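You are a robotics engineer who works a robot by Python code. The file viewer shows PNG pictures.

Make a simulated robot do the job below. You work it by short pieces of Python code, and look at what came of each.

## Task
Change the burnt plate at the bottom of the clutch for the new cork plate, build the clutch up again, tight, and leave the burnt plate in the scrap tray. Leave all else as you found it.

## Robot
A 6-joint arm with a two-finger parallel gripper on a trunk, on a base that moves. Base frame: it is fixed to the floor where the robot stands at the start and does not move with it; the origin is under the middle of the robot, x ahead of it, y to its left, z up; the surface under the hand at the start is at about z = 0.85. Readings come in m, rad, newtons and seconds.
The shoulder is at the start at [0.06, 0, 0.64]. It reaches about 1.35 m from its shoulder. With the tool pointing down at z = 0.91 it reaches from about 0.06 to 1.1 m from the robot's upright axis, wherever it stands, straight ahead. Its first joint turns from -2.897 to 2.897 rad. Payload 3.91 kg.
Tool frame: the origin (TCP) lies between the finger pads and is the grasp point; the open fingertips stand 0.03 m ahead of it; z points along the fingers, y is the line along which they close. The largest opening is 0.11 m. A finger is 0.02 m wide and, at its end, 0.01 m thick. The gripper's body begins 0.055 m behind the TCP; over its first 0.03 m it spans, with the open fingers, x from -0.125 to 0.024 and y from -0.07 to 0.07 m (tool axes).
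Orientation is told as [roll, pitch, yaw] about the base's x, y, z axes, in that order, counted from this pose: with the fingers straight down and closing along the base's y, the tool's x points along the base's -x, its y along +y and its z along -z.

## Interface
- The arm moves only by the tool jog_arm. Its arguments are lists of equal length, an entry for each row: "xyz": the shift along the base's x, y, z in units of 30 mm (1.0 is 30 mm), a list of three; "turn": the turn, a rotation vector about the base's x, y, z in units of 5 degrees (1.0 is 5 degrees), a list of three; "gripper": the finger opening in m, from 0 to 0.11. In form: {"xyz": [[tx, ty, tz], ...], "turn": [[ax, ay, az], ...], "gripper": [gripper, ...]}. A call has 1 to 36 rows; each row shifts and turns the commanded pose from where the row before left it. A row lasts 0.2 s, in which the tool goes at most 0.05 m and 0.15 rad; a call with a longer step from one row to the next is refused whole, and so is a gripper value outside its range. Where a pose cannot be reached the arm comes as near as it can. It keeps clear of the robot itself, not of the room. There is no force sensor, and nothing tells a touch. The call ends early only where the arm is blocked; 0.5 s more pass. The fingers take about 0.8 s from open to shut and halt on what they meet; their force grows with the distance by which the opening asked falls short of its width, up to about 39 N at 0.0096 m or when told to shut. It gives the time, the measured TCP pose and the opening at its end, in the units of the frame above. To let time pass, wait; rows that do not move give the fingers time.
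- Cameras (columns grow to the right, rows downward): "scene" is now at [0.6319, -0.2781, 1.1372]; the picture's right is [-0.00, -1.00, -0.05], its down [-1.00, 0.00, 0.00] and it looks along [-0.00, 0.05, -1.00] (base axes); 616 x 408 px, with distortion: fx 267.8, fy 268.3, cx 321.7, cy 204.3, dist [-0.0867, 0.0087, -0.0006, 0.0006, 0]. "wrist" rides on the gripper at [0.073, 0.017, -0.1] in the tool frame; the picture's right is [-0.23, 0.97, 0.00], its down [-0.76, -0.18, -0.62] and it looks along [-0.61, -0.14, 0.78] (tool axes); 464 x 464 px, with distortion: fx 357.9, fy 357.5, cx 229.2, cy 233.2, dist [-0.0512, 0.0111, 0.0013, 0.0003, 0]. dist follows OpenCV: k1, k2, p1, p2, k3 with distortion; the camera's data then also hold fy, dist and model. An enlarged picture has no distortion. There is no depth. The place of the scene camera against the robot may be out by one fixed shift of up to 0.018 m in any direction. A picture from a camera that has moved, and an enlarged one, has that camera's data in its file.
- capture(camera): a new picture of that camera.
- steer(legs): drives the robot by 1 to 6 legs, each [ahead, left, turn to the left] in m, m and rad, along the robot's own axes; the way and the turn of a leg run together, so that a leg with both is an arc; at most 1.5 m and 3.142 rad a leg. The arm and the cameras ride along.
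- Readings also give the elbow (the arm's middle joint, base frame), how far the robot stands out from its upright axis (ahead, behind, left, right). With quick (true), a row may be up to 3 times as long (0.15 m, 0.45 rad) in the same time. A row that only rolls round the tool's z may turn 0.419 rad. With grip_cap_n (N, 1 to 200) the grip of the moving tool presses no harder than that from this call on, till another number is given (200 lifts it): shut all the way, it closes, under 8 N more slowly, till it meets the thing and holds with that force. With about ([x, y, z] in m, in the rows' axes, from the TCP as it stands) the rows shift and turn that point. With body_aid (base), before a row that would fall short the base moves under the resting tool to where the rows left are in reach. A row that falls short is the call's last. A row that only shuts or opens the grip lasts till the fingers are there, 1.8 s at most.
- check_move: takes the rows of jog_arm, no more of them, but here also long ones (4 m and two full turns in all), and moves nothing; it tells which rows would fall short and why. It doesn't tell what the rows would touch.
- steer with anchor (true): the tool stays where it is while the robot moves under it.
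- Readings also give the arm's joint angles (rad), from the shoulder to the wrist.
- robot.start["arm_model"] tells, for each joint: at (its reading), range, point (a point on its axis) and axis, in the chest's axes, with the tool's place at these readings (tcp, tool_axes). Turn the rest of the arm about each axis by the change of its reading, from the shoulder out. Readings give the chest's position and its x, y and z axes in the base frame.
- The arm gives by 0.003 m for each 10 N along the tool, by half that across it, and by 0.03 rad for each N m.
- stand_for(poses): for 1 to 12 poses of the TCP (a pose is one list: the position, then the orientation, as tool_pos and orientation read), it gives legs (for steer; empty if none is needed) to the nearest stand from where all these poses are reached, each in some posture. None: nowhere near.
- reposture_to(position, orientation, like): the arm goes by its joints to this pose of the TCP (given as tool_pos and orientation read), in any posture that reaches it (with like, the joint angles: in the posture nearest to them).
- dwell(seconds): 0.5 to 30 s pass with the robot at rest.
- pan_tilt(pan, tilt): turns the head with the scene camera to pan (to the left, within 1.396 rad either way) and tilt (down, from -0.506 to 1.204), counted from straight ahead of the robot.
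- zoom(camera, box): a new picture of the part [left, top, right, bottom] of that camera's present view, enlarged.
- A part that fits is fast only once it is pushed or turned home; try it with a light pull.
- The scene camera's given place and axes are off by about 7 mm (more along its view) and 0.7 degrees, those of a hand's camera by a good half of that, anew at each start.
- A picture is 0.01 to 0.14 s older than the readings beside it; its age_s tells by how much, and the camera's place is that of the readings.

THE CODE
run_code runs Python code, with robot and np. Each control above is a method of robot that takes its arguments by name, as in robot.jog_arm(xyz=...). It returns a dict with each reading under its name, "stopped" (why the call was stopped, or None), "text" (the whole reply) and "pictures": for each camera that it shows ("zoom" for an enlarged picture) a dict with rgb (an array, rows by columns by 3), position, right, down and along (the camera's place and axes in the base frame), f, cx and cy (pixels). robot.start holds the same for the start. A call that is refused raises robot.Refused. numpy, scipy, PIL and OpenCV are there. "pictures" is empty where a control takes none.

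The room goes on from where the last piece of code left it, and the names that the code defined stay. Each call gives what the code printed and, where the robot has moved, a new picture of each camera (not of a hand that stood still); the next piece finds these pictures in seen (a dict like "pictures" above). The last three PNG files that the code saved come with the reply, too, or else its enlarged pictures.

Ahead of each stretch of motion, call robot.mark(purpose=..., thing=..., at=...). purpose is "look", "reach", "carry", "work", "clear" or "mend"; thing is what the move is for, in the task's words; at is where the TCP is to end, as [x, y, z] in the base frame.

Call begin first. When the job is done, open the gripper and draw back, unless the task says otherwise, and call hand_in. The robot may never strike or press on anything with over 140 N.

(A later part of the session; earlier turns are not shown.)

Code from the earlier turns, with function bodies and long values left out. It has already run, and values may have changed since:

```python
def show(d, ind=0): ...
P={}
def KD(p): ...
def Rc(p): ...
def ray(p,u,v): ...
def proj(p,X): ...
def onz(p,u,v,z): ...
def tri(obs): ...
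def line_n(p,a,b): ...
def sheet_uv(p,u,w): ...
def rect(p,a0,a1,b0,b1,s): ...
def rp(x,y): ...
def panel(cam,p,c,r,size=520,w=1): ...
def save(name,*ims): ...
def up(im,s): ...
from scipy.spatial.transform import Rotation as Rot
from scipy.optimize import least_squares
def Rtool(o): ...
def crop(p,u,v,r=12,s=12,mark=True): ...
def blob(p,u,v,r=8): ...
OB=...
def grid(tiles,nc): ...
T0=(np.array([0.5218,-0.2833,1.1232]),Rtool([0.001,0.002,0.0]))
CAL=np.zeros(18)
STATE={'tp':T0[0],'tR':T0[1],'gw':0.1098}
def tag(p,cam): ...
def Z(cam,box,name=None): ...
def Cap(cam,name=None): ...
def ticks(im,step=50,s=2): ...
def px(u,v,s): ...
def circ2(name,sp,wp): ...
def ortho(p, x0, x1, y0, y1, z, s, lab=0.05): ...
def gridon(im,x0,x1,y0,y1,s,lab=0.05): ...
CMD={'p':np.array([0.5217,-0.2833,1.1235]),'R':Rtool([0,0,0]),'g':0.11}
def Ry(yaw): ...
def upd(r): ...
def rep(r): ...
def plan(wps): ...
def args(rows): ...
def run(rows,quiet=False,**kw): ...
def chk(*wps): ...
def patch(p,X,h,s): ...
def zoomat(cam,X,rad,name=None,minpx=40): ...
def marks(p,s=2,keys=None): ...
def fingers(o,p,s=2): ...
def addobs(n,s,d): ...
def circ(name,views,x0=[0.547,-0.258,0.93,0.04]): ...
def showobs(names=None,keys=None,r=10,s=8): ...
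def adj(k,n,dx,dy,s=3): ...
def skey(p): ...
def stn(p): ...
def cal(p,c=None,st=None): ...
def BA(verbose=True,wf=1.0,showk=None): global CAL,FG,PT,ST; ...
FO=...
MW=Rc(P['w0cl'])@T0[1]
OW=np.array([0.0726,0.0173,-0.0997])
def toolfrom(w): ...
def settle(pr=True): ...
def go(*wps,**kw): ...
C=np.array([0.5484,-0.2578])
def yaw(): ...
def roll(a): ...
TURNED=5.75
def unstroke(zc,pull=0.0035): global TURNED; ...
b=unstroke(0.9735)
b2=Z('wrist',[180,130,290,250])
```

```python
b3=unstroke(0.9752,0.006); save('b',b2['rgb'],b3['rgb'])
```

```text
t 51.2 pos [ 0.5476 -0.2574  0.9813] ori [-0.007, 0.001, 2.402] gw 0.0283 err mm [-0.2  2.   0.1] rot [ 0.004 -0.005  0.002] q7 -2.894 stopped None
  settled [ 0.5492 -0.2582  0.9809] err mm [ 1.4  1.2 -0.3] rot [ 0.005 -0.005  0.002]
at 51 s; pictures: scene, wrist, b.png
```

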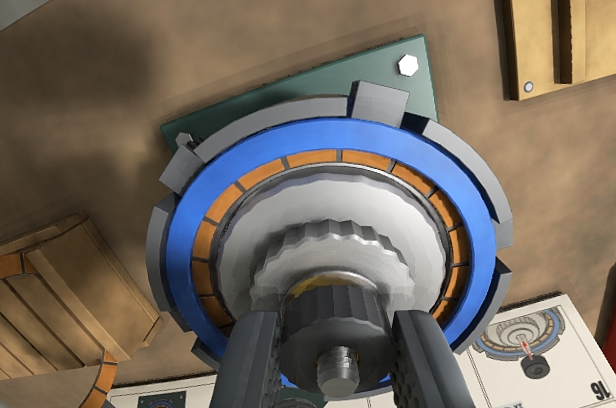

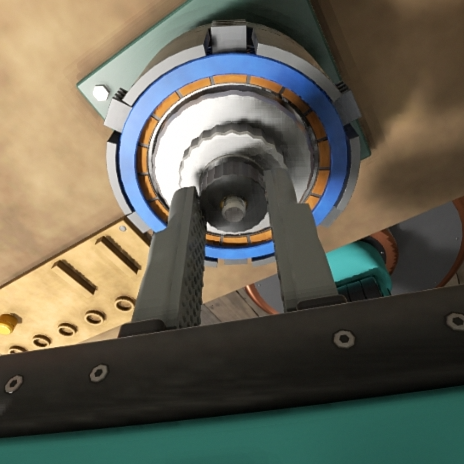

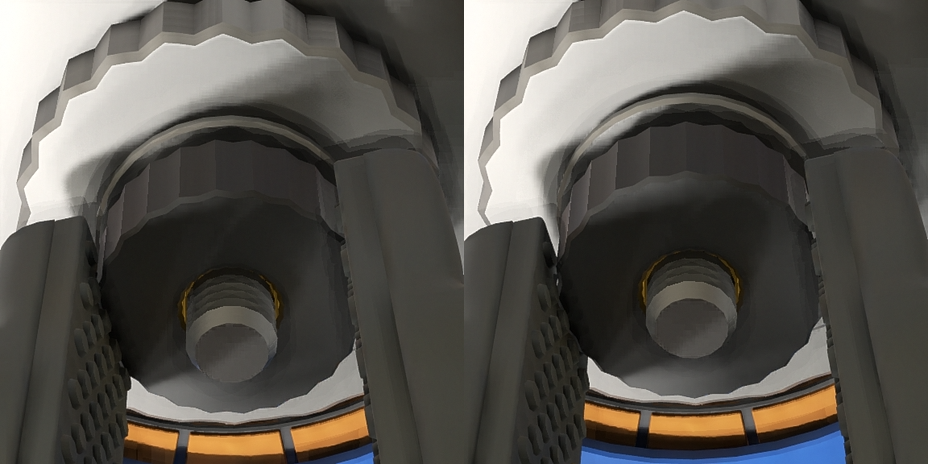

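```python
r=go(dict(d=[0,0,0.004],n=2))
b4=Z('wrist',[180,130,290,250]); save('b',b3['rgb'],b4['rgb'])
```

```text
t 52.0 pos [ 0.5484 -0.2576  0.9818] ori [-0.001, -0.003, 2.407] gw 0.0269 err mm [ 0.6  1.8 -3.4] rot [0.003 0.002 0.007] q7 -2.897 stopped None
  settled [ 0.549  -0.2579  0.9818] err mm [ 1.2  1.5 -3.4] rot [0.007 0.    0.005]
at 52 s; pictures: scene, wrist, b.png
```

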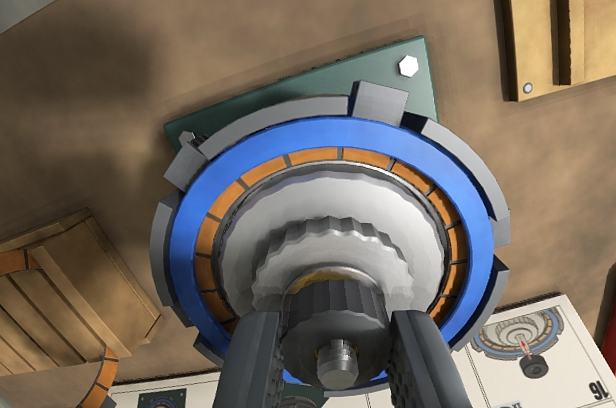

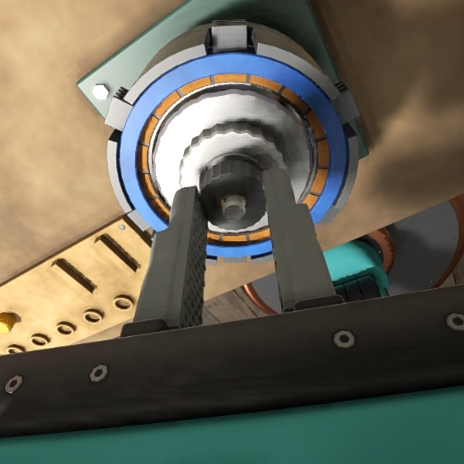

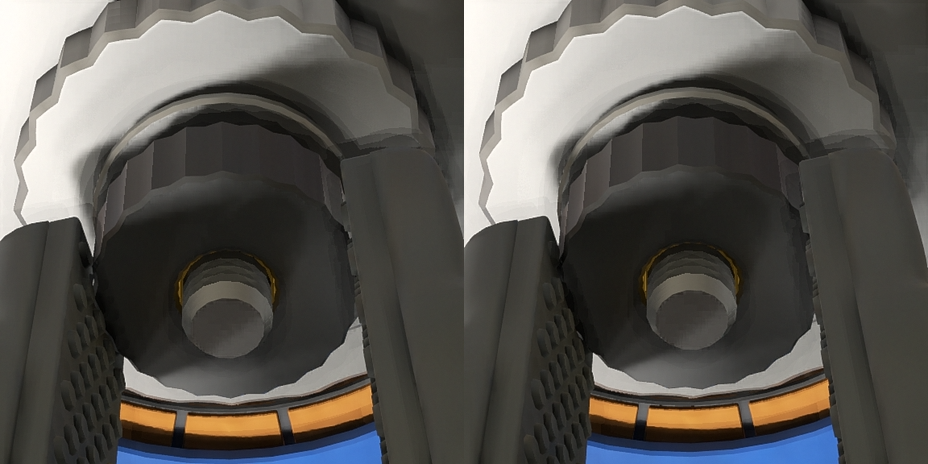

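```python
def unstroke2():
    global TURNED
    zc=0.9705+0.0015*TURNED/(2*np.pi)
    rows=plan([dict(g=0.04,p=[C[0]-0.0006,C[1]-0.0016,zc],n=2),roll(-5.74),dict(g=0.0),dict(d=[0,0,0.0025]),roll(5.74)])
    run(rows,quiet=True); z0=(settle(False)[2]+STATE['r']['tool_pos'][2])/2; TURNED+=5.74
    r=go(dict(d=[0,0,0.005],n=2),quiet=True); z1=(STATE['tp'][2]+r['tool_pos'][2])/2
    print('turns',round(TURNED/2/np.pi,2),'z0',round(z0,4),'z1',round(z1,4),'cmd',CMD['p'][2].round(4),'gw',r['gripper_width'],'t',r['clock'])
    return z1-z0>0.0025, Z('wrist',[180,130,290,250])
out=[]
for i in range(3):
    free,b=unstroke2(); out.append(b['rgb'])
    if free: break
print(free); save('b',*out)
```

```text
turns 3.66 z0 0.9794 z1 0.9794 cmd 0.9821 gw 0.0269 t 60.4
turns 4.57 z0 0.9799 z1 0.9851 cmd 0.9835 gw 0.0287 t 69.0
True
at 69 s; pictures: scene, wrist, b.png
```

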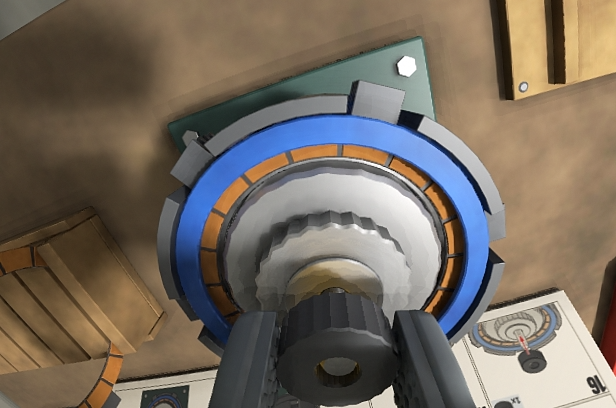

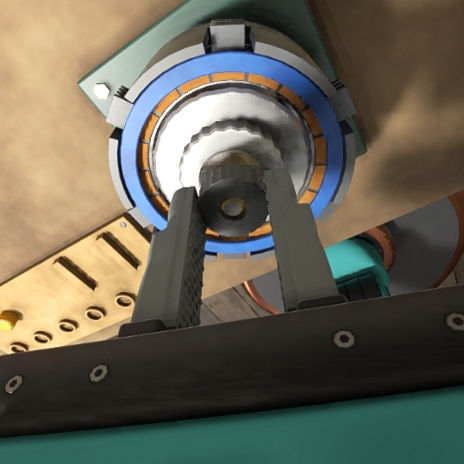

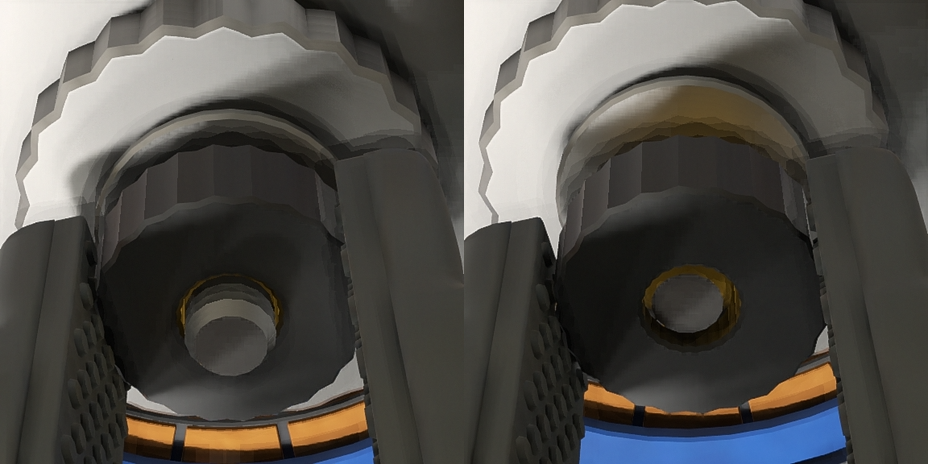

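```python
s9=Cap('scene','s9'); w9=Cap('wrist','w9')
X,e=tri([(cal(s9),337.5,369),(cal(w9),233,207)]); nut_top=STATE['tR'].T@(X-STATE['tp']); print('nut top in hand',nut_top,e)
robot.mark(purpose='carry', thing='nut', at=[0.603,-0.003,0.889])
r=go(dict(p=[C[0]-0.0006,C[1]-0.0016,1.01],v=0.06),dict(p=[0.556,-0.22,1.025],dyaw=-0.25),dict(p=[0.595,-0.04,0.98],dyaw=-0.7),dict(p=[0.603,-0.003,0.92],dyaw=-0.3,v=0.15),dict(p=[0.603,-0.003,0.893],v=0.06),dict(p=[0.603,-0.003,0.8865],n=2))
s10=Cap('scene','s10'); w10=Cap('wrist','w10')
a=Z('scene',[200,240,420,408]); b=Z('wrist',[160,110,310,260]); save('a',a['rgb'],b['rgb'])
```

```text
nut top in hand [ 0.0011 -0.0001  0.0209] [0.0004, 0.0004]
t 73.0 pos [ 0.6017 -0.0025  0.8894] ori [0.003, 0.001, 1.155] gw 0.0287 err mm [-1.3  0.5  2.9] rot [0.    0.003 0.005] q7 -1.157 stopped None
  settled [ 0.6031 -0.0018  0.8891] err mm [0.1 1.2 2.6] rot [-0.001  0.001  0.003]
at 73 s; pictures: scene, wrist, a.png
```

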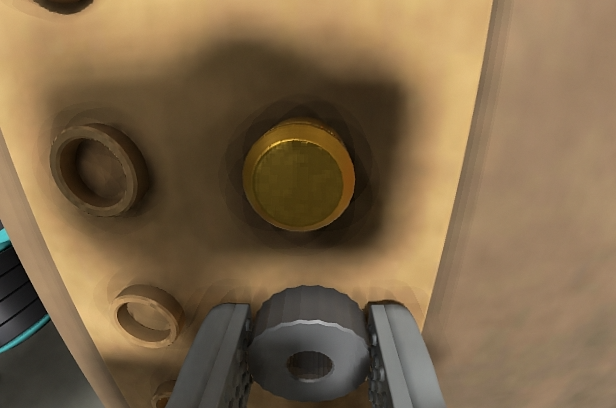

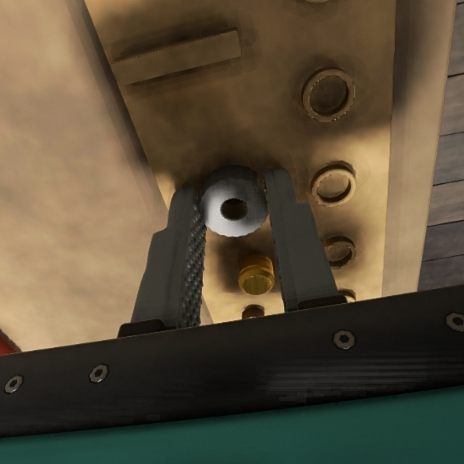

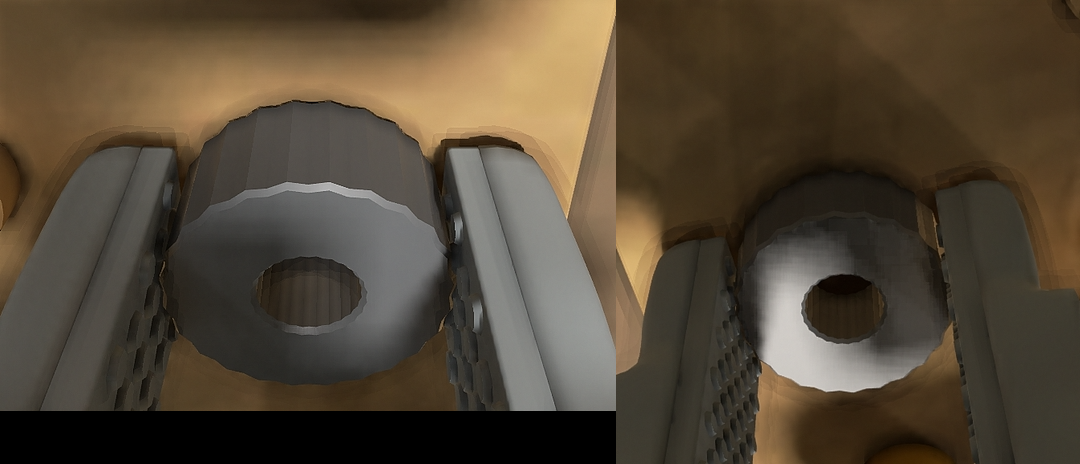

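```python
NUTP=dict(p=STATE['tp'].copy(),cmd=CMD['p'].copy(),yaw=1.15)
robot.mark(purpose='clear', thing='nut', at=[0.603,-0.003,0.925])
r=go(dict(g=0.04,n=2),dict(d=[0,0,0.035],v=0.12),quiet=True)
s11=Cap('scene','s11'); w11=Cap('wrist','w11')
robot.mark(purpose='reach', thing='hub', at=[C[0],C[1],0.9615])
Y0=0.621
r=go(dict(p=[0.595,-0.04,0.98],dyaw=-0.1,g=0.062),dict(p=[0.553,-0.235,1.02],R=Ry(Y0)),dict(p=[C[0]-0.0005,C[1]-0.001,0.995],v=0.1))
s12=Cap('scene','s12'); w12=Cap('wrist','w12')
a=Z('scene',[130,70,470,375],'s12cl'); b=Z('wrist',[110,5,360,255],'w12cl')
save('a',marks(a)); save('b',marks(b,2)); save('c',s11['rgb'],w11['rgb'])
```

```text
t 78.0 pos [ 0.5509 -0.2587  0.9976] ori [0.002, 0.001, 0.624] gw 0.0617 err mm [3.  0.1 2.6] rot [0.001 0.002 0.003] q7 -1.108 stopped None
  settled [ 0.5506 -0.2599  0.9999] err mm [ 2.7 -1.1  4.9] rot [0.001 0.003 0.002]
at 78 s; pictures: scene, wrist, a.png, b.png, c.png
```

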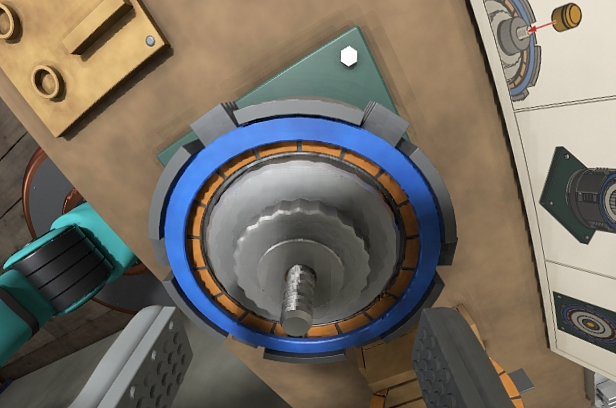

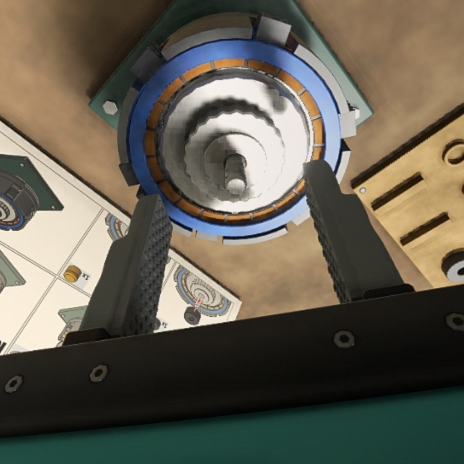

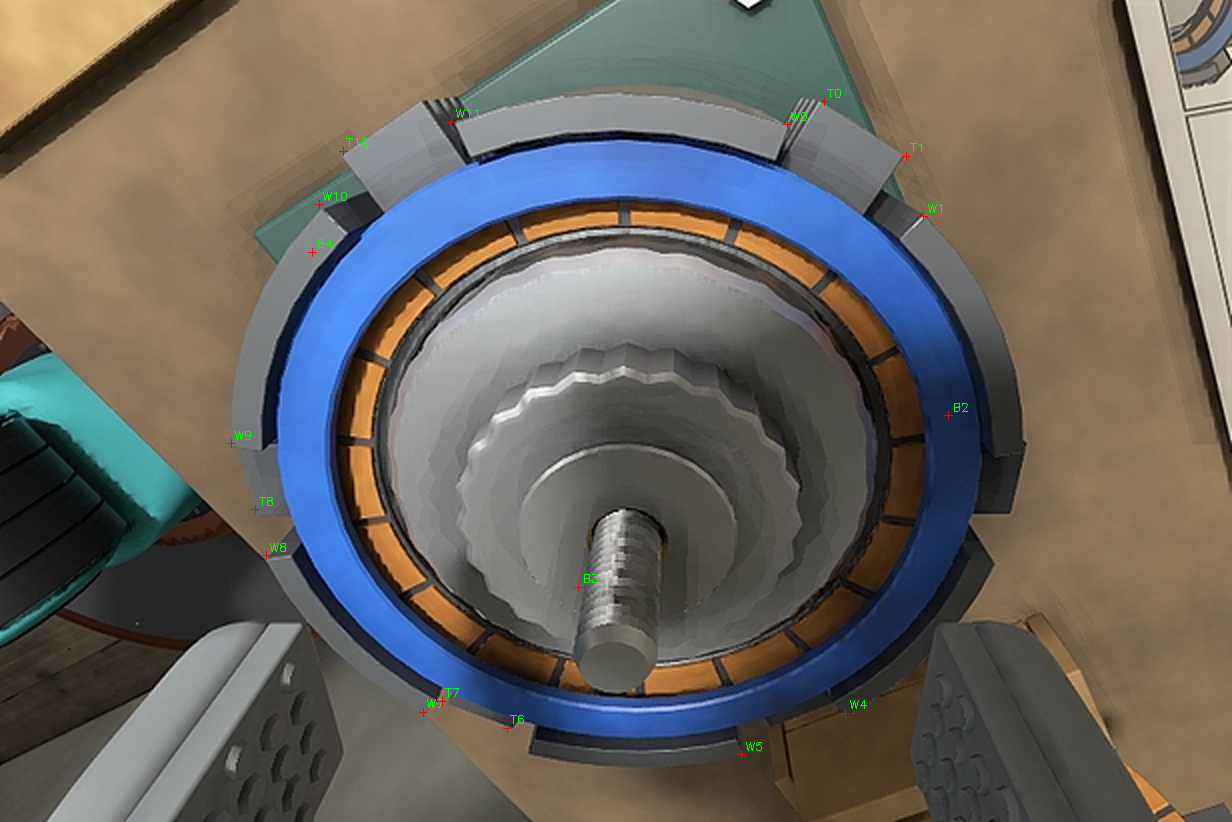

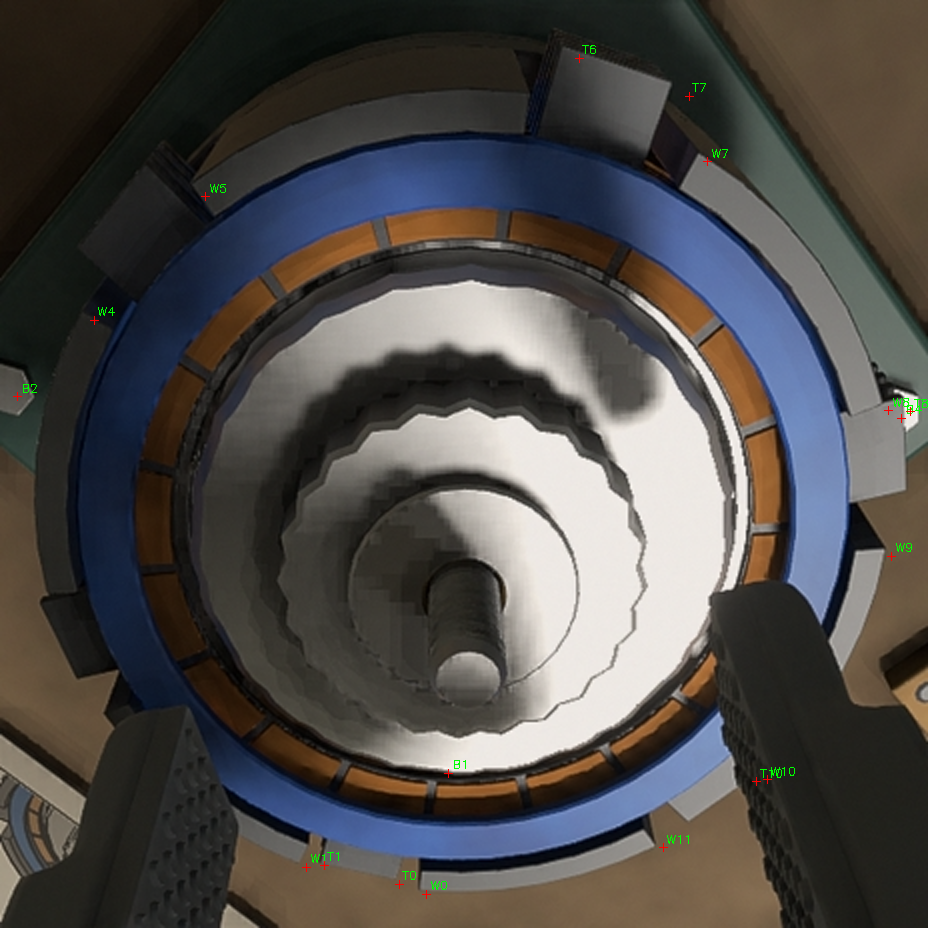

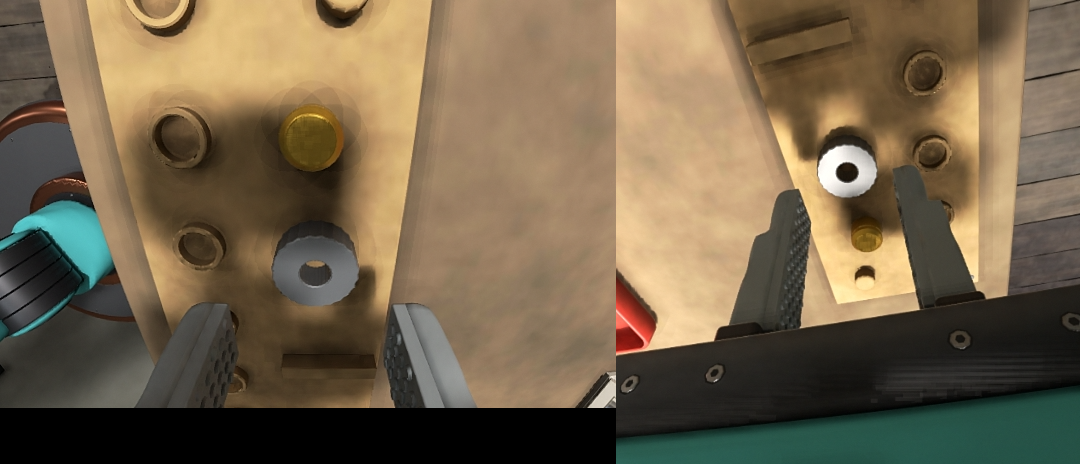

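```python
MS=Rc(P['s4'])@T0[1]; OS=T0[1].T@(np.array(P['s4']['position'])-T0[0])
def toolfrom_s(s):
    tR=Rc(s).T@MS; return np.array(s['position'])-tR@OS, tR
def meanpose(ps):
    return np.mean([p[0] for p in ps],0), Rot.from_matrix(np.array([p[1] for p in ps])).mean().as_matrix()
def tie(p,tp,tR):
    p['tp'],p['tR']=tp,tR; p.pop('st',None)
    M,O_=(MW,OW) if p['cam']=='w' else (MS,OS)
    p['position']=tp+tR@O_; p['right'],p['down'],p['along']=M@tR.T
import re
for k in ('5','6','7','8','9','10','11','12'):
    a_,b_=toolfrom(P['w'+k]),toolfrom_s(P['s'+k]); print(k,np.round((a_[0]-b_[0])*1000,1))
    tp,tR=meanpose([a_,b_])
    for n,p in P.items():
        if re.match(r'[sw]'+k+r'(\D|$)',n): tie(p,tp,tR)
def tag(p,cam):
    p['cam']='w' if cam=='wrist' else 's'; p['gw']=STATE['gw']; tie(p,STATE['tp'],STATE['tR']); return p
def settle(pr=True):
    w=robot.capture(camera='wrist')['pictures']['wrist']; s=robot.capture(camera='scene')['pictures']['scene']
    r=STATE['r']; ps=[toolfrom(w),toolfrom_s(s),(np.array(r['tool_pos']),Rtool(r['orientation']))]
    STATE['tp'],STATE['tR']=meanpose(ps)
    e=STATE['tp']-CMD['p']; ev=Rot.from_matrix(STATE['tR']@CMD['R'].T).as_rotvec()
    if pr: print('  settled',STATE['tp'],'err mm',np.round(e*1000,1),'rot',np.round(ev,3))
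    return STATE['tp']
STN={}; ST={}
for p in P.values(): p.pop('st',None)
addobs('s12cl',2,dict(T10=(343,155),W10=(321,210),W11=(453,124),W0=(787,125),T0=(824,103),T1=(905,157),W1=(924,217),W9=(233,448),W8=(268,559),W5=(741,757)))
addobs('w12cl',2,dict(T6=(563,47),T7=(671,82),W7=(699,152),W5=(196,183),W4=(83,313),W8=(879,403),W9=(884,548),W11=(654,843),W0=(421,889),W1=(306,863),T0=(398,879),T8=(903,401)))
OB['B1']['s12']=blob(P['s12'],349,56); OB['S1']['s12']=(149.7,40.5)
FO+=[('s12cl',px(304,623,2),(-1,1)),('s12cl',px(937,622,2),(-1,-1)),('w12cl',px(187,705,2),(1,-1)),('w12cl',px(710,593,2),(1,1))]
import inspect
def BA(verbose=True,wf=1.0,showk=None):
    global CAL,PT,FG,ST
    keys=[k for k in OB if len(OB[k])>1]
    X0=np.array([tri([(cal(P[n]),*uv) for n,uv in OB[k].items()])[0] for k in keys])
    names=sorted(set(n for k in keys for n in OB[k])|set(f[0] for f in FO))
    for n in names: cal(P[n])
    sts=sorted(set(P[n]['st'] for n in names)); ns=len(sts)
    sig=np.array([.006]*3+[.005]*3+[.005,.005,.008]+[.008]*3+[.008]*3+[.008]*3)
    by={n:([i for i,k in enumerate(keys) if n in OB[k]],np.array([OB[k][n] for k in keys if n in OB[k]],float)) for n in names}
    def res(x):
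        c=x[:18]; fg=x[18:21]; S=x[21:21+6*ns].reshape(-1,6); X=x[21+6*ns:].reshape(-1,3)
        out=[c/sig,(fg-[0.0095,0.001,0.03])/[0.001,0.001,0.0003],(S/([.0008]*3+[.0015]*3)).ravel()]
        st=dict(zip(sts,S)); Cc={n:cal(P[n],c,st) for n in names}
        for n in names:
            idx,uv=by[n]
            if idx: out.append(((proj(Cc[n],X[idx])-uv)/max(0.5,0.0013*P[n]['f'])).ravel())
        for n,uv,s in FO:
            p=Cc[n]; Xf=p['tp']+p['tR']@np.array([fg[0]*s[0],(p.get('gw',0.1098)/2+fg[1])*s[1],fg[2]])
            out.append(wf*(proj(p,Xf)[0]-uv)/2)
        return np.concatenate(out)
    s=least_squares(res,np.r_[CAL,[0.0095,0.001,0.03],np.array([ST.get(k,np.zeros(6)) for k in sts]).ravel(),X0.ravel()],x_scale=0.001,loss='soft_l1',f_scale=2,max_nfev=30)
    CAL=s.x[:18]; FG=s.x[18:21]; ST=dict(zip(sts,s.x[21:21+6*ns].reshape(-1,6))); PT=dict(zip(keys,s.x[21+6*ns:].reshape(-1,3)))
    if verbose:
        print('rms',np.sqrt(np.mean(s.fun**2))); print(CAL.reshape(-1,3)); print(FG); print(np.array(list(ST.values())))
        for i,k in enumerate(keys):
            if showk is None or k in showk: print(k,PT[k],{n:np.round(proj(cal(P[n]),PT[k])[0]-uv,1).tolist() for n,uv in OB[k].items()})
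        print(s.fun[-2*len(FO):]*2)
BA(showk=['B1','B2','B3','B4','S1','S2','K1','W0','W7','T0','T6'])
print(np.mean([PT[k] for k in ('B1','B2','B3','B4')],0), np.mean([PT[k] for k in ('W1','W7','W4','W10','W5','W11')],0))
print('now',cal(P['w12'])['tp'],CMD['p'])
```

```text
5 [-0.3 -0.6  2.1]
6 [ 0.   0.9 -0.1]
7 [-1.3  1.   0. ]
8 [1.3 0.9 0.6]
9 [ 0.8  0.3 -0.2]
10 [ 0.8 -0.2 -0.6]
11 [-0.7 -2.   1. ]
12 [ 0.2 -1.7  1.3]
rms 0.7414729818863038
[[-0.0027 -0.0064 -0.0101]
 [-0.      0.0009  0.0061]
 [ 0.0002  0.0036 -0.0139]
 [-0.0083  0.0129 -0.0042]
 [ 0.0009  0.      0.0035]
 [-0.0007 -0.006  -0.0033]]
[0.0095 0.0007 0.03  ]
[[ 0.0003 -0.      0.0001 -0.0001 -0.0004  0.0001]
 [ 0.0005 -0.0001 -0.0002  0.001  -0.0001  0.0006]
 [-0.0012 -0.0003  0.0003 -0.0004 -0.0003  0.0008]
 [ 0.0004  0.0007  0.0001  0.      0.0005 -0.0026]
 [-0.0004 -0.0003 -0.0003 -0.0001  0.0004  0.0012]
 [ 0.0001  0.0001 -0.      0.0001 -0.0002 -0.0007]]
B1 [ 0.6249 -0.2288  0.8651] {'s0': [0.1, 0.3], 's1': [-0.1, 0.0], 's3': [-0.5, -0.0], 's4': [0.2, -0.0], 's5': [0.0, 0.1], 'w8cl': [-1.1, -0.5], 's12': [0.2, 0.6]}
B2 [ 0.5772 -0.3345  0.8659] {'s0': [0.3, 0.3], 'w0': [0.6, 0.6], 's2': [0.1, -0.1], 's4': [0.6, 0.3], 's5cl': [-0.5, -0.1], 'w8': [0.3, 0.0]}
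B3 [ 0.4715 -0.287   0.8652] {'w0': [-0.0, 0.1], 's2': [0.3, 0.3], 's8cl': [0.2, 0.0]}
B4 [ 0.5194 -0.1812  0.8645] {'w0': [0.1, -0.3], 's3': [0.2, -0.0], 'w5cl': [-0.1, -0.3], 's8cl': [0.1, 0.3]}
S1 [ 0.57   -0.1354  0.8588] {'s0': [0.3, 0.5], 's3': [0.3, 0.4], 's4': [0.0, 0.2], 'w0': [0.7, 0.4], 's5cl': [-0.2, -0.2], 's8cl': [-0.1, -0.2], 'w8': [-0.1, -0.8], 's12': [-0.2, 0.1]}
W0 [ 0.6054 -0.2418  0.9345] {'s4cl2': [-0.2, -0.3], 'w0cl': [0.3, 0.1], 's5cl': [0.6, -0.1], 'w5cl': [0.4, 0.3], 's8cl': [1.0, -0.2], 'w8cl': [-0.2, -0.6], 's12cl': [-0.1, 0.5], 'w12cl': [0.1, 0.2]}
W7 [ 0.4886 -0.2534  0.9345] {'s4cl2': [-0.5, 0.2], 'w0cl': [-0.8, -0.7], 's5cl': [-0.4, -0.0], 'w5cl': [-0.7, -0.4], 's8cl': [0.2, 0.3], 'w8cl': [0.1, 0.3], 'w12cl': [-0.8, -0.2]}
T0 [ 0.6106 -0.2451  0.9275] {'s5cl': [-0.1, 0.0], 'w5cl': [0.7, 0.8], 's4cl2': [-0.7, -0.1], 'w0cl': [0.0, 0.7], 's8cl': [-1.7, -0.4], 'w8cl': [-0.5, 0.4], 's12cl': [-0.2, -0.0], 'w12cl': [-2.3, 0.3]}
T6 [ 0.4855 -0.2712  0.927 ] {'w5cl': [-0.2, 0.3], 's4cl2': [0.5, -0.6], 'w0cl': [-0.9, 0.1], 's8cl': [-0.1, -0.0], 'w12cl': [1.4, 0.1]}
K1 [0.6754 0.0857 0.8567] {'s6': [0.1, 0.0], 'w6': [-0.2, -0.5], 's0': [-0.0, -0.6], 's3': [-0.1, -0.3], 'w7': [0.1, 0.8]}
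S2 [0.5885 0.1186 0.8581] {'w6': [0.2, -0.1], 's0': [0.0, -0.2], 's3': [0.1, -0.5], 's7': [0.8, 0.1]}
[ 1.1885 -1.316   0.9887  1.5051 -1.3379 -2.2046 -1.8402 -5.7826 -0.9299  0.8414 -0.836  -1.6004 -0.176   0.622   0.3544  1.721  -1.0771  0.3164  1.7464
 -0.6721  1.1117 -0.6711 -0.2051  0.4361  0.3368 -0.8248  1.4553 -0.8146  0.8355 -0.3634 -0.0017 -0.0672  1.0745 -0.099   0.8512  0.5476  0.0819  0.0113
 -0.3628  0.9581]
[ 0.5482 -0.2579  0.8652] [ 0.5479 -0.258   0.9346]
now [ 0.5508 -0.2584  0.9994] [ 0.5479 -0.2588  0.995 ]
at 78 s; pictures: none, as the robot has not moved
```

```python
C=np.array([0.5481,-0.2580])
robot.mark(purpose='reach', thing='hub', at=[C[0],C[1],0.9615])
r=go(dict(p=[C[0]-0.0015,C[1]-0.0007,0.9595],v=0.08,ease=True),dict(n=1))
a=Z('scene',[130,200,490,408]); b=Z('wrist',[110,70,360,300]); save('a',a['rgb'],b['rgb'])
```

```text
t 79.2 pos [ 0.5474 -0.2572  0.961 ] ori [0.002, 0.001, 0.624] gw 0.0617 err mm [0.8 1.5 1.5] rot [0.001 0.002 0.003] q7 -1.112 stopped None
  settled [ 0.5471 -0.2578  0.9616] err mm [0.5 0.9 2.1] rot [0.001 0.003 0.002]
at 79 s; pictures: scene, wrist, a.png
```

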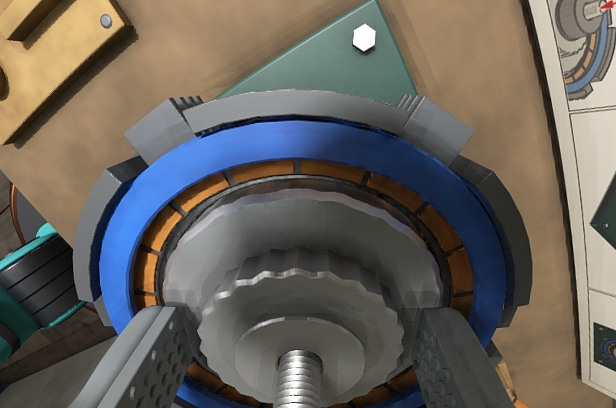

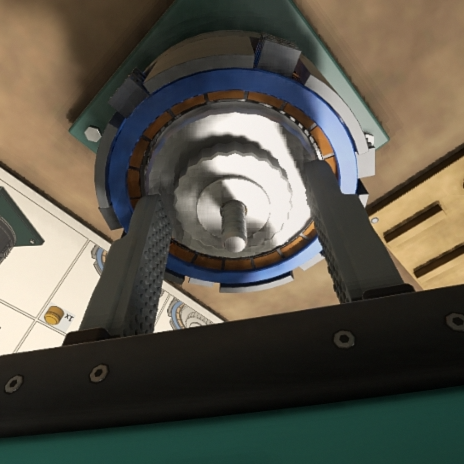

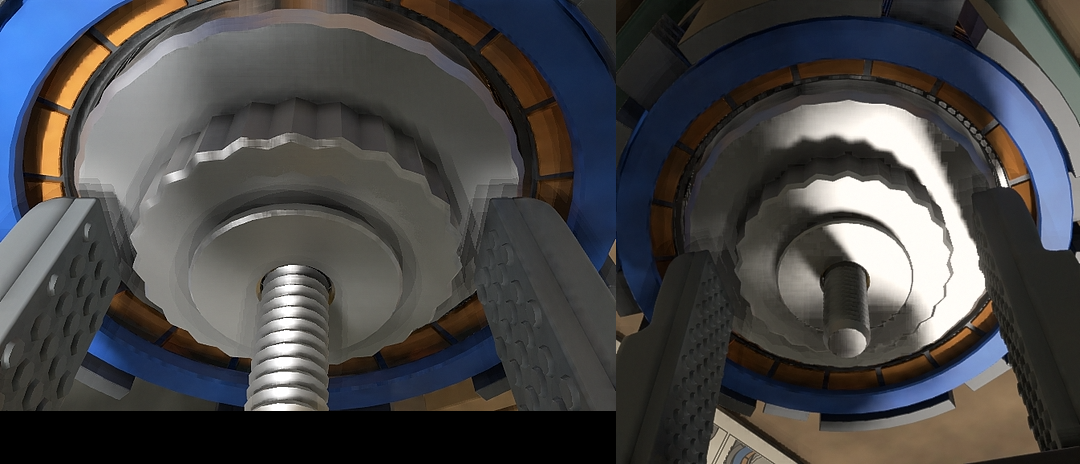

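```python
r=go(dict(d=[0.0006,-0.0002,0],g=0.0),dict(n=1))
HUB0=dict(p=STATE['tp'].copy(),cmd=CMD['p'].copy())
robot.mark(purpose='work', thing='hub', at=[C[0],C[1],0.967])
r=go(dict(d=[0,0,0.006],n=3))
a=Z('scene',[130,200,490,408]); b=Z('wrist',[110,70,360,300]); save('a',a['rgb'],b['rgb'])
```

```text
t 80.2 pos [ 0.5479 -0.2574  0.9611] ori [0.006, 0.003, 0.623] gw 0.0514 err mm [0.7 1.5 1.6] rot [0.003 0.006 0.002] q7 -1.112 stopped None
  settled [ 0.5472 -0.2582  0.9622] err mm [0.  0.7 2.7] rot [0.003 0.006 0.002]
t 81.2 pos [ 0.5478 -0.2573  0.9664] ori [0.005, 0.005, 0.622] gw 0.0514 err mm [0.6 1.6 0.9] rot [0.001 0.007 0.001] q7 -1.11 stopped None
  settled [ 0.548  -0.2579  0.967 ] err mm [0.8 1.  1.5] rot [0.001 0.006 0.002]
at 81 s; pictures: scene, wrist, a.png
```

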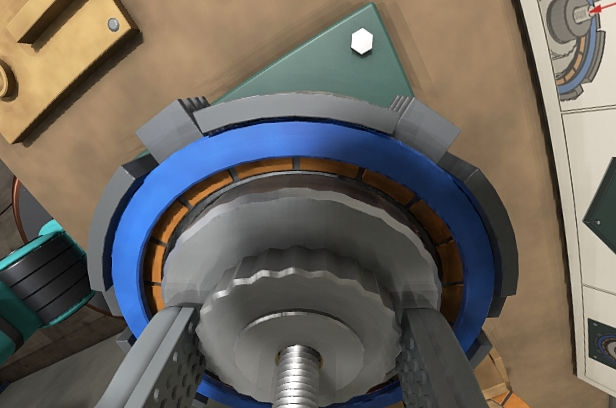

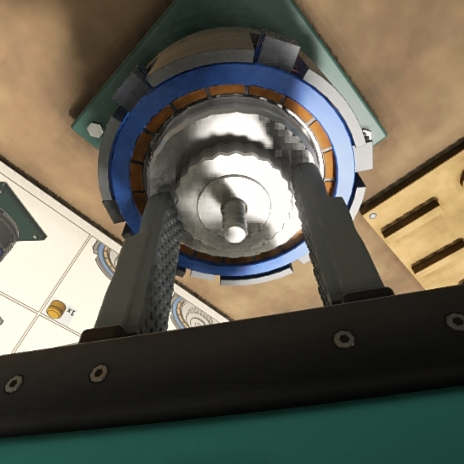

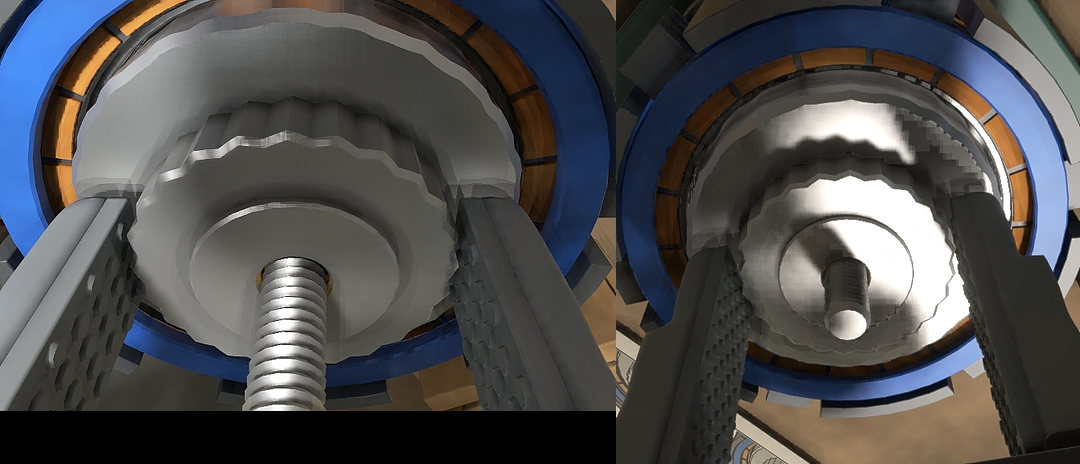

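```python
robot.mark(purpose='carry', thing='hub', at=[0.568,-0.078,0.93])
r=go(dict(d=[0,0,0.072],v=0.07,ease=True))
s13=Cap('scene','s13'); w13=Cap('wrist','w13')
a=Z('scene',[130,100,490,408],'s13z'); b=Z('wrist',[110,20,360,270],'w13z'); save('a',a['rgb'],b['rgb'])
box=(0.50,0.64,-0.15,0.02)
save('b',*[gridon(ortho(P[n],*box,0.866,3500),*box,3500,0.02) for n in ('s8','w12','s5')])
```

```text
t 83.4 pos [ 0.5473 -0.2575  1.0416] ori [0.005, 0.005, 0.622] gw 0.0514 err mm [0.1 1.4 4.1] rot [0.001 0.007 0.001] q7 -1.112 stopped None
  settled [ 0.5467 -0.2579  1.0411] err mm [-0.5  1.   3.6] rot [0.001 0.006 0.002]
at 83 s; pictures: scene, wrist, a.png, b.png
```

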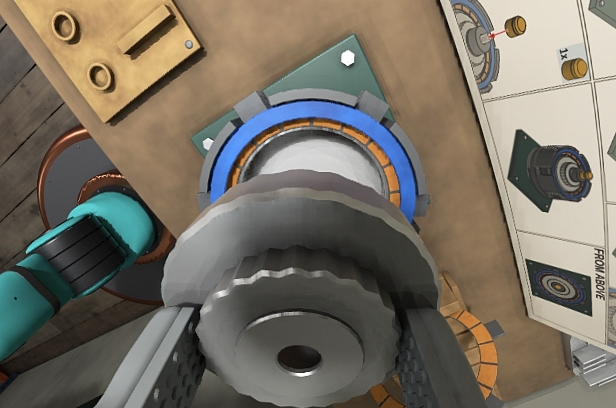

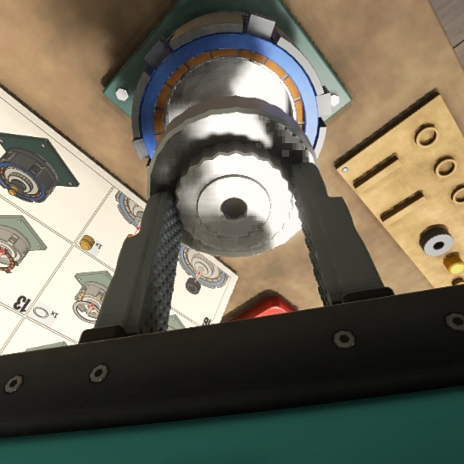

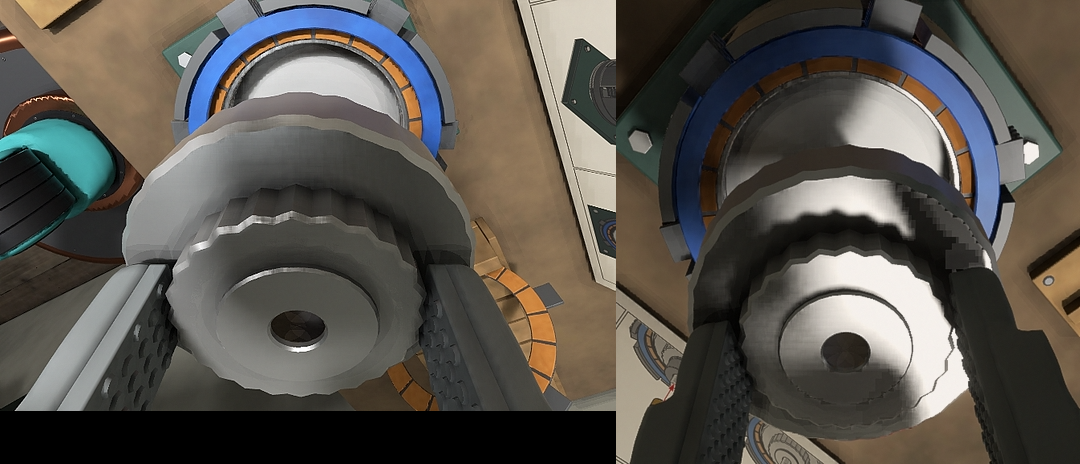

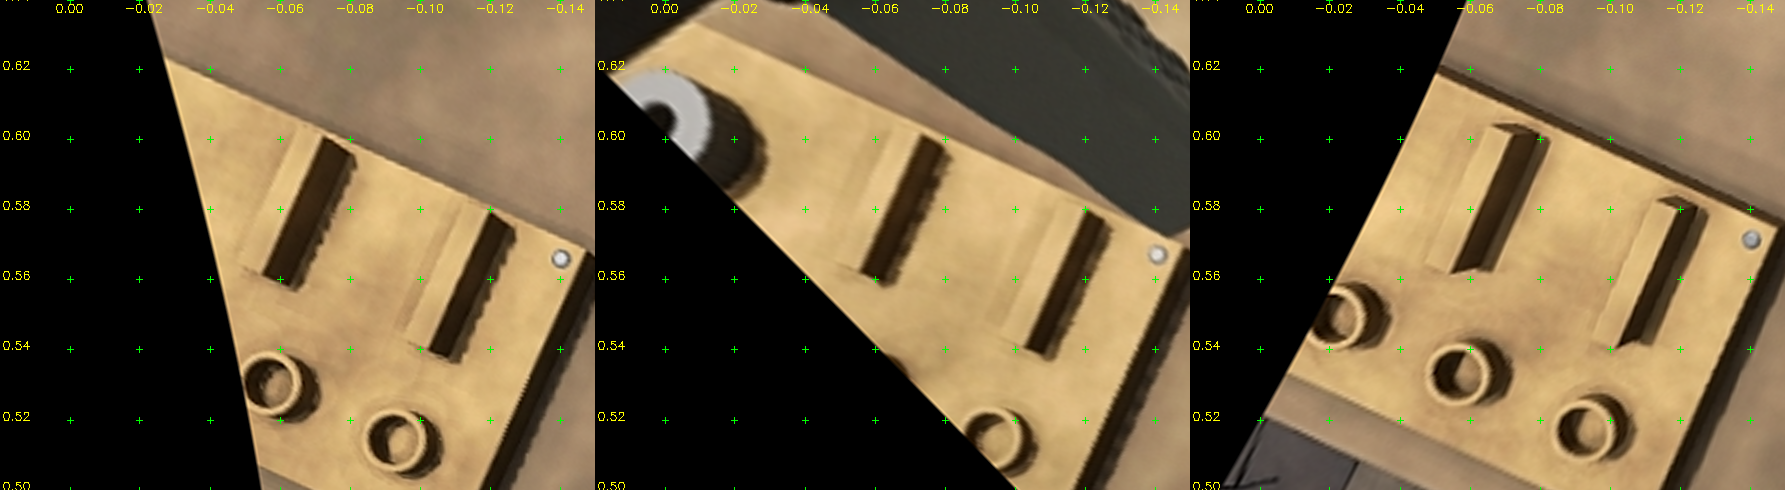

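```python
def intool(p):
    q=cal(p); R=q['tR']; o=dict(q)
    o['position']=R.T@(q['position']-q['tp']); o['right'],o['down'],o['along']=Rc(q)@R; return o
def circT(name,views,x0):
    def res(x):
        out=[]
        for n,s,pts in views:
            p=intool(P[n])
            for q in pts:
                X=onz(p,*px(*q,s),x[2]); out.append(np.hypot(X[0]-x[0],X[1]-x[1])-x[3])
        return np.array(out)
    s=least_squares(res,x0,x_scale=0.001); print(name,s.x,np.abs(s.fun).max().round(4)); return s.x
circT('washer',[('s13z',1,[(216,318),(298,272),(379,318),(298,365)]),('w13z',1,[(779-616,350),(845-616,294),(912-616,346),(845-616,401)])],[0,0,0.02,0.016])
circT('hub top edge',[('s13z',1,[(298,128),(140,212),(456,208),(200,150),(400,156)]),('w13z',1,[(845-616,180),(716-616,262),(760-616,207),(930-616,204)])],[0,0,0.03,0.038])
circT('hub bottom edge',[('s13z',1,[(298,94),(230,106),(365,107)]),('w13z',1,[(845-616,146),(780-616,160),(910-616,158)])],[0,0,0.05,0.039])
a=Z('scene',[200,110,420,230]); b=Z('wrist',[150,40,320,160]); save('a',up(a['rgb'],2)); save('b',up(b['rgb'],2))
```

```text
washer [-0.0013 -0.0002  0.0234  0.015 ] 0.002
hub top edge [-0.0016  0.0002  0.034   0.0366] 0.0011
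hub bottom edge [-0.0009  0.0004  0.0459  0.0399] 0.0001
at 83 s; pictures: a.png, b.png
```

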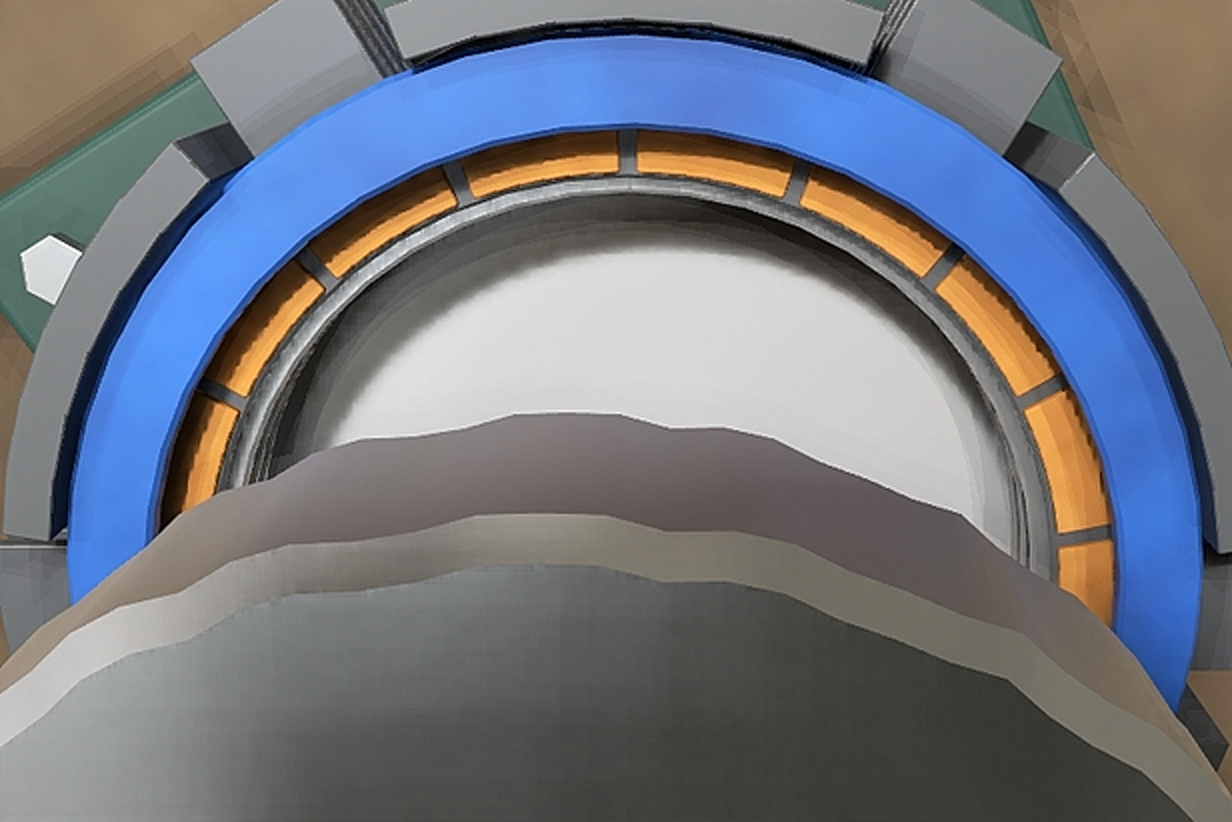

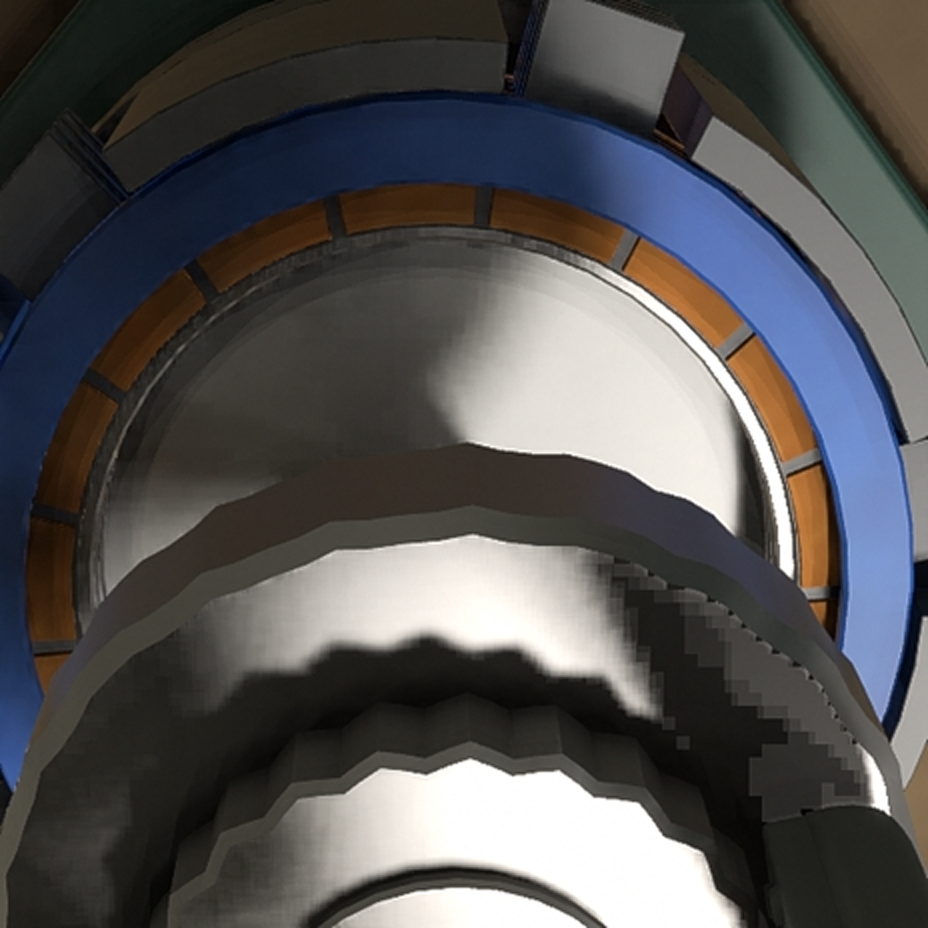

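```python
HUB_AT=np.array([0.5715,-0.083])
robot.mark(purpose='carry', thing='hub', at=[0.5715,-0.083,0.912])
r=go(dict(p=[0.552,-0.225,1.04],v=0.1),dict(p=[0.566,-0.12,1.02],v=0.17),dict(p=[0.5705,-0.084,0.975],v=0.12),dict(p=[0.5705,-0.0835,0.925],v=0.1),dict(p=[0.5705,-0.0835,0.913],v=0.03),dict(n=1))
s14=Cap('scene','s14'); w14=Cap('wrist','w14')
a=Z('scene',[130,100,490,408],'s14z'); b=Z('wrist',[110,20,360,270],'w14z'); save('a',a['rgb'],b['rgb'])
```

```text
t 86.6 pos [ 0.5692 -0.0825  0.9168] ori [0.003, -0.003, 0.622] gw 0.0514 err mm [-1.3  1.   3.8] rot [ 0.004 -0.001  0.001] q7 -0.785 stopped None
  settled [ 0.5695 -0.083   0.9165] err mm [-1.   0.5  3.5] rot [ 0.003 -0.     0.001]
at 87 s; pictures: scene, wrist, a.png
```

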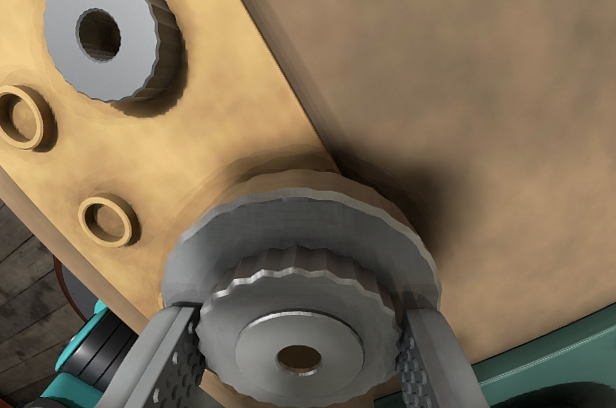

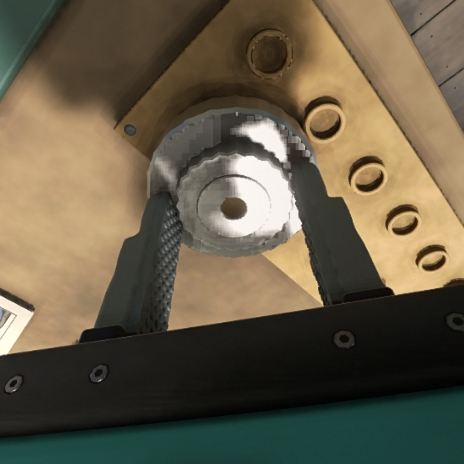

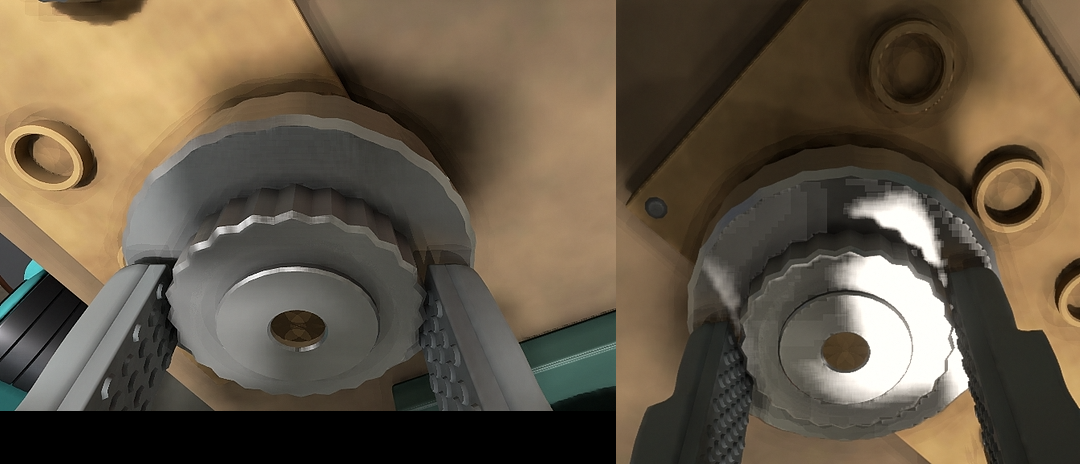

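```python
r=go(dict(d=[0.0005,0,-0.0045],n=3))
```

```text
t 87.6 pos [ 0.5695 -0.0823  0.9168] ori [0.004, -0.001, 0.622] gw 0.0514 err mm [-1.5  1.2  8.3] rot [0.004 0.002 0.001] q7 -0.785 stopped None
  settled [ 0.5693 -0.0825  0.9161] err mm [-1.7  1.   7.6] rot [0.003 0.001 0.002]
at 88 s; pictures: scene, wrist
```

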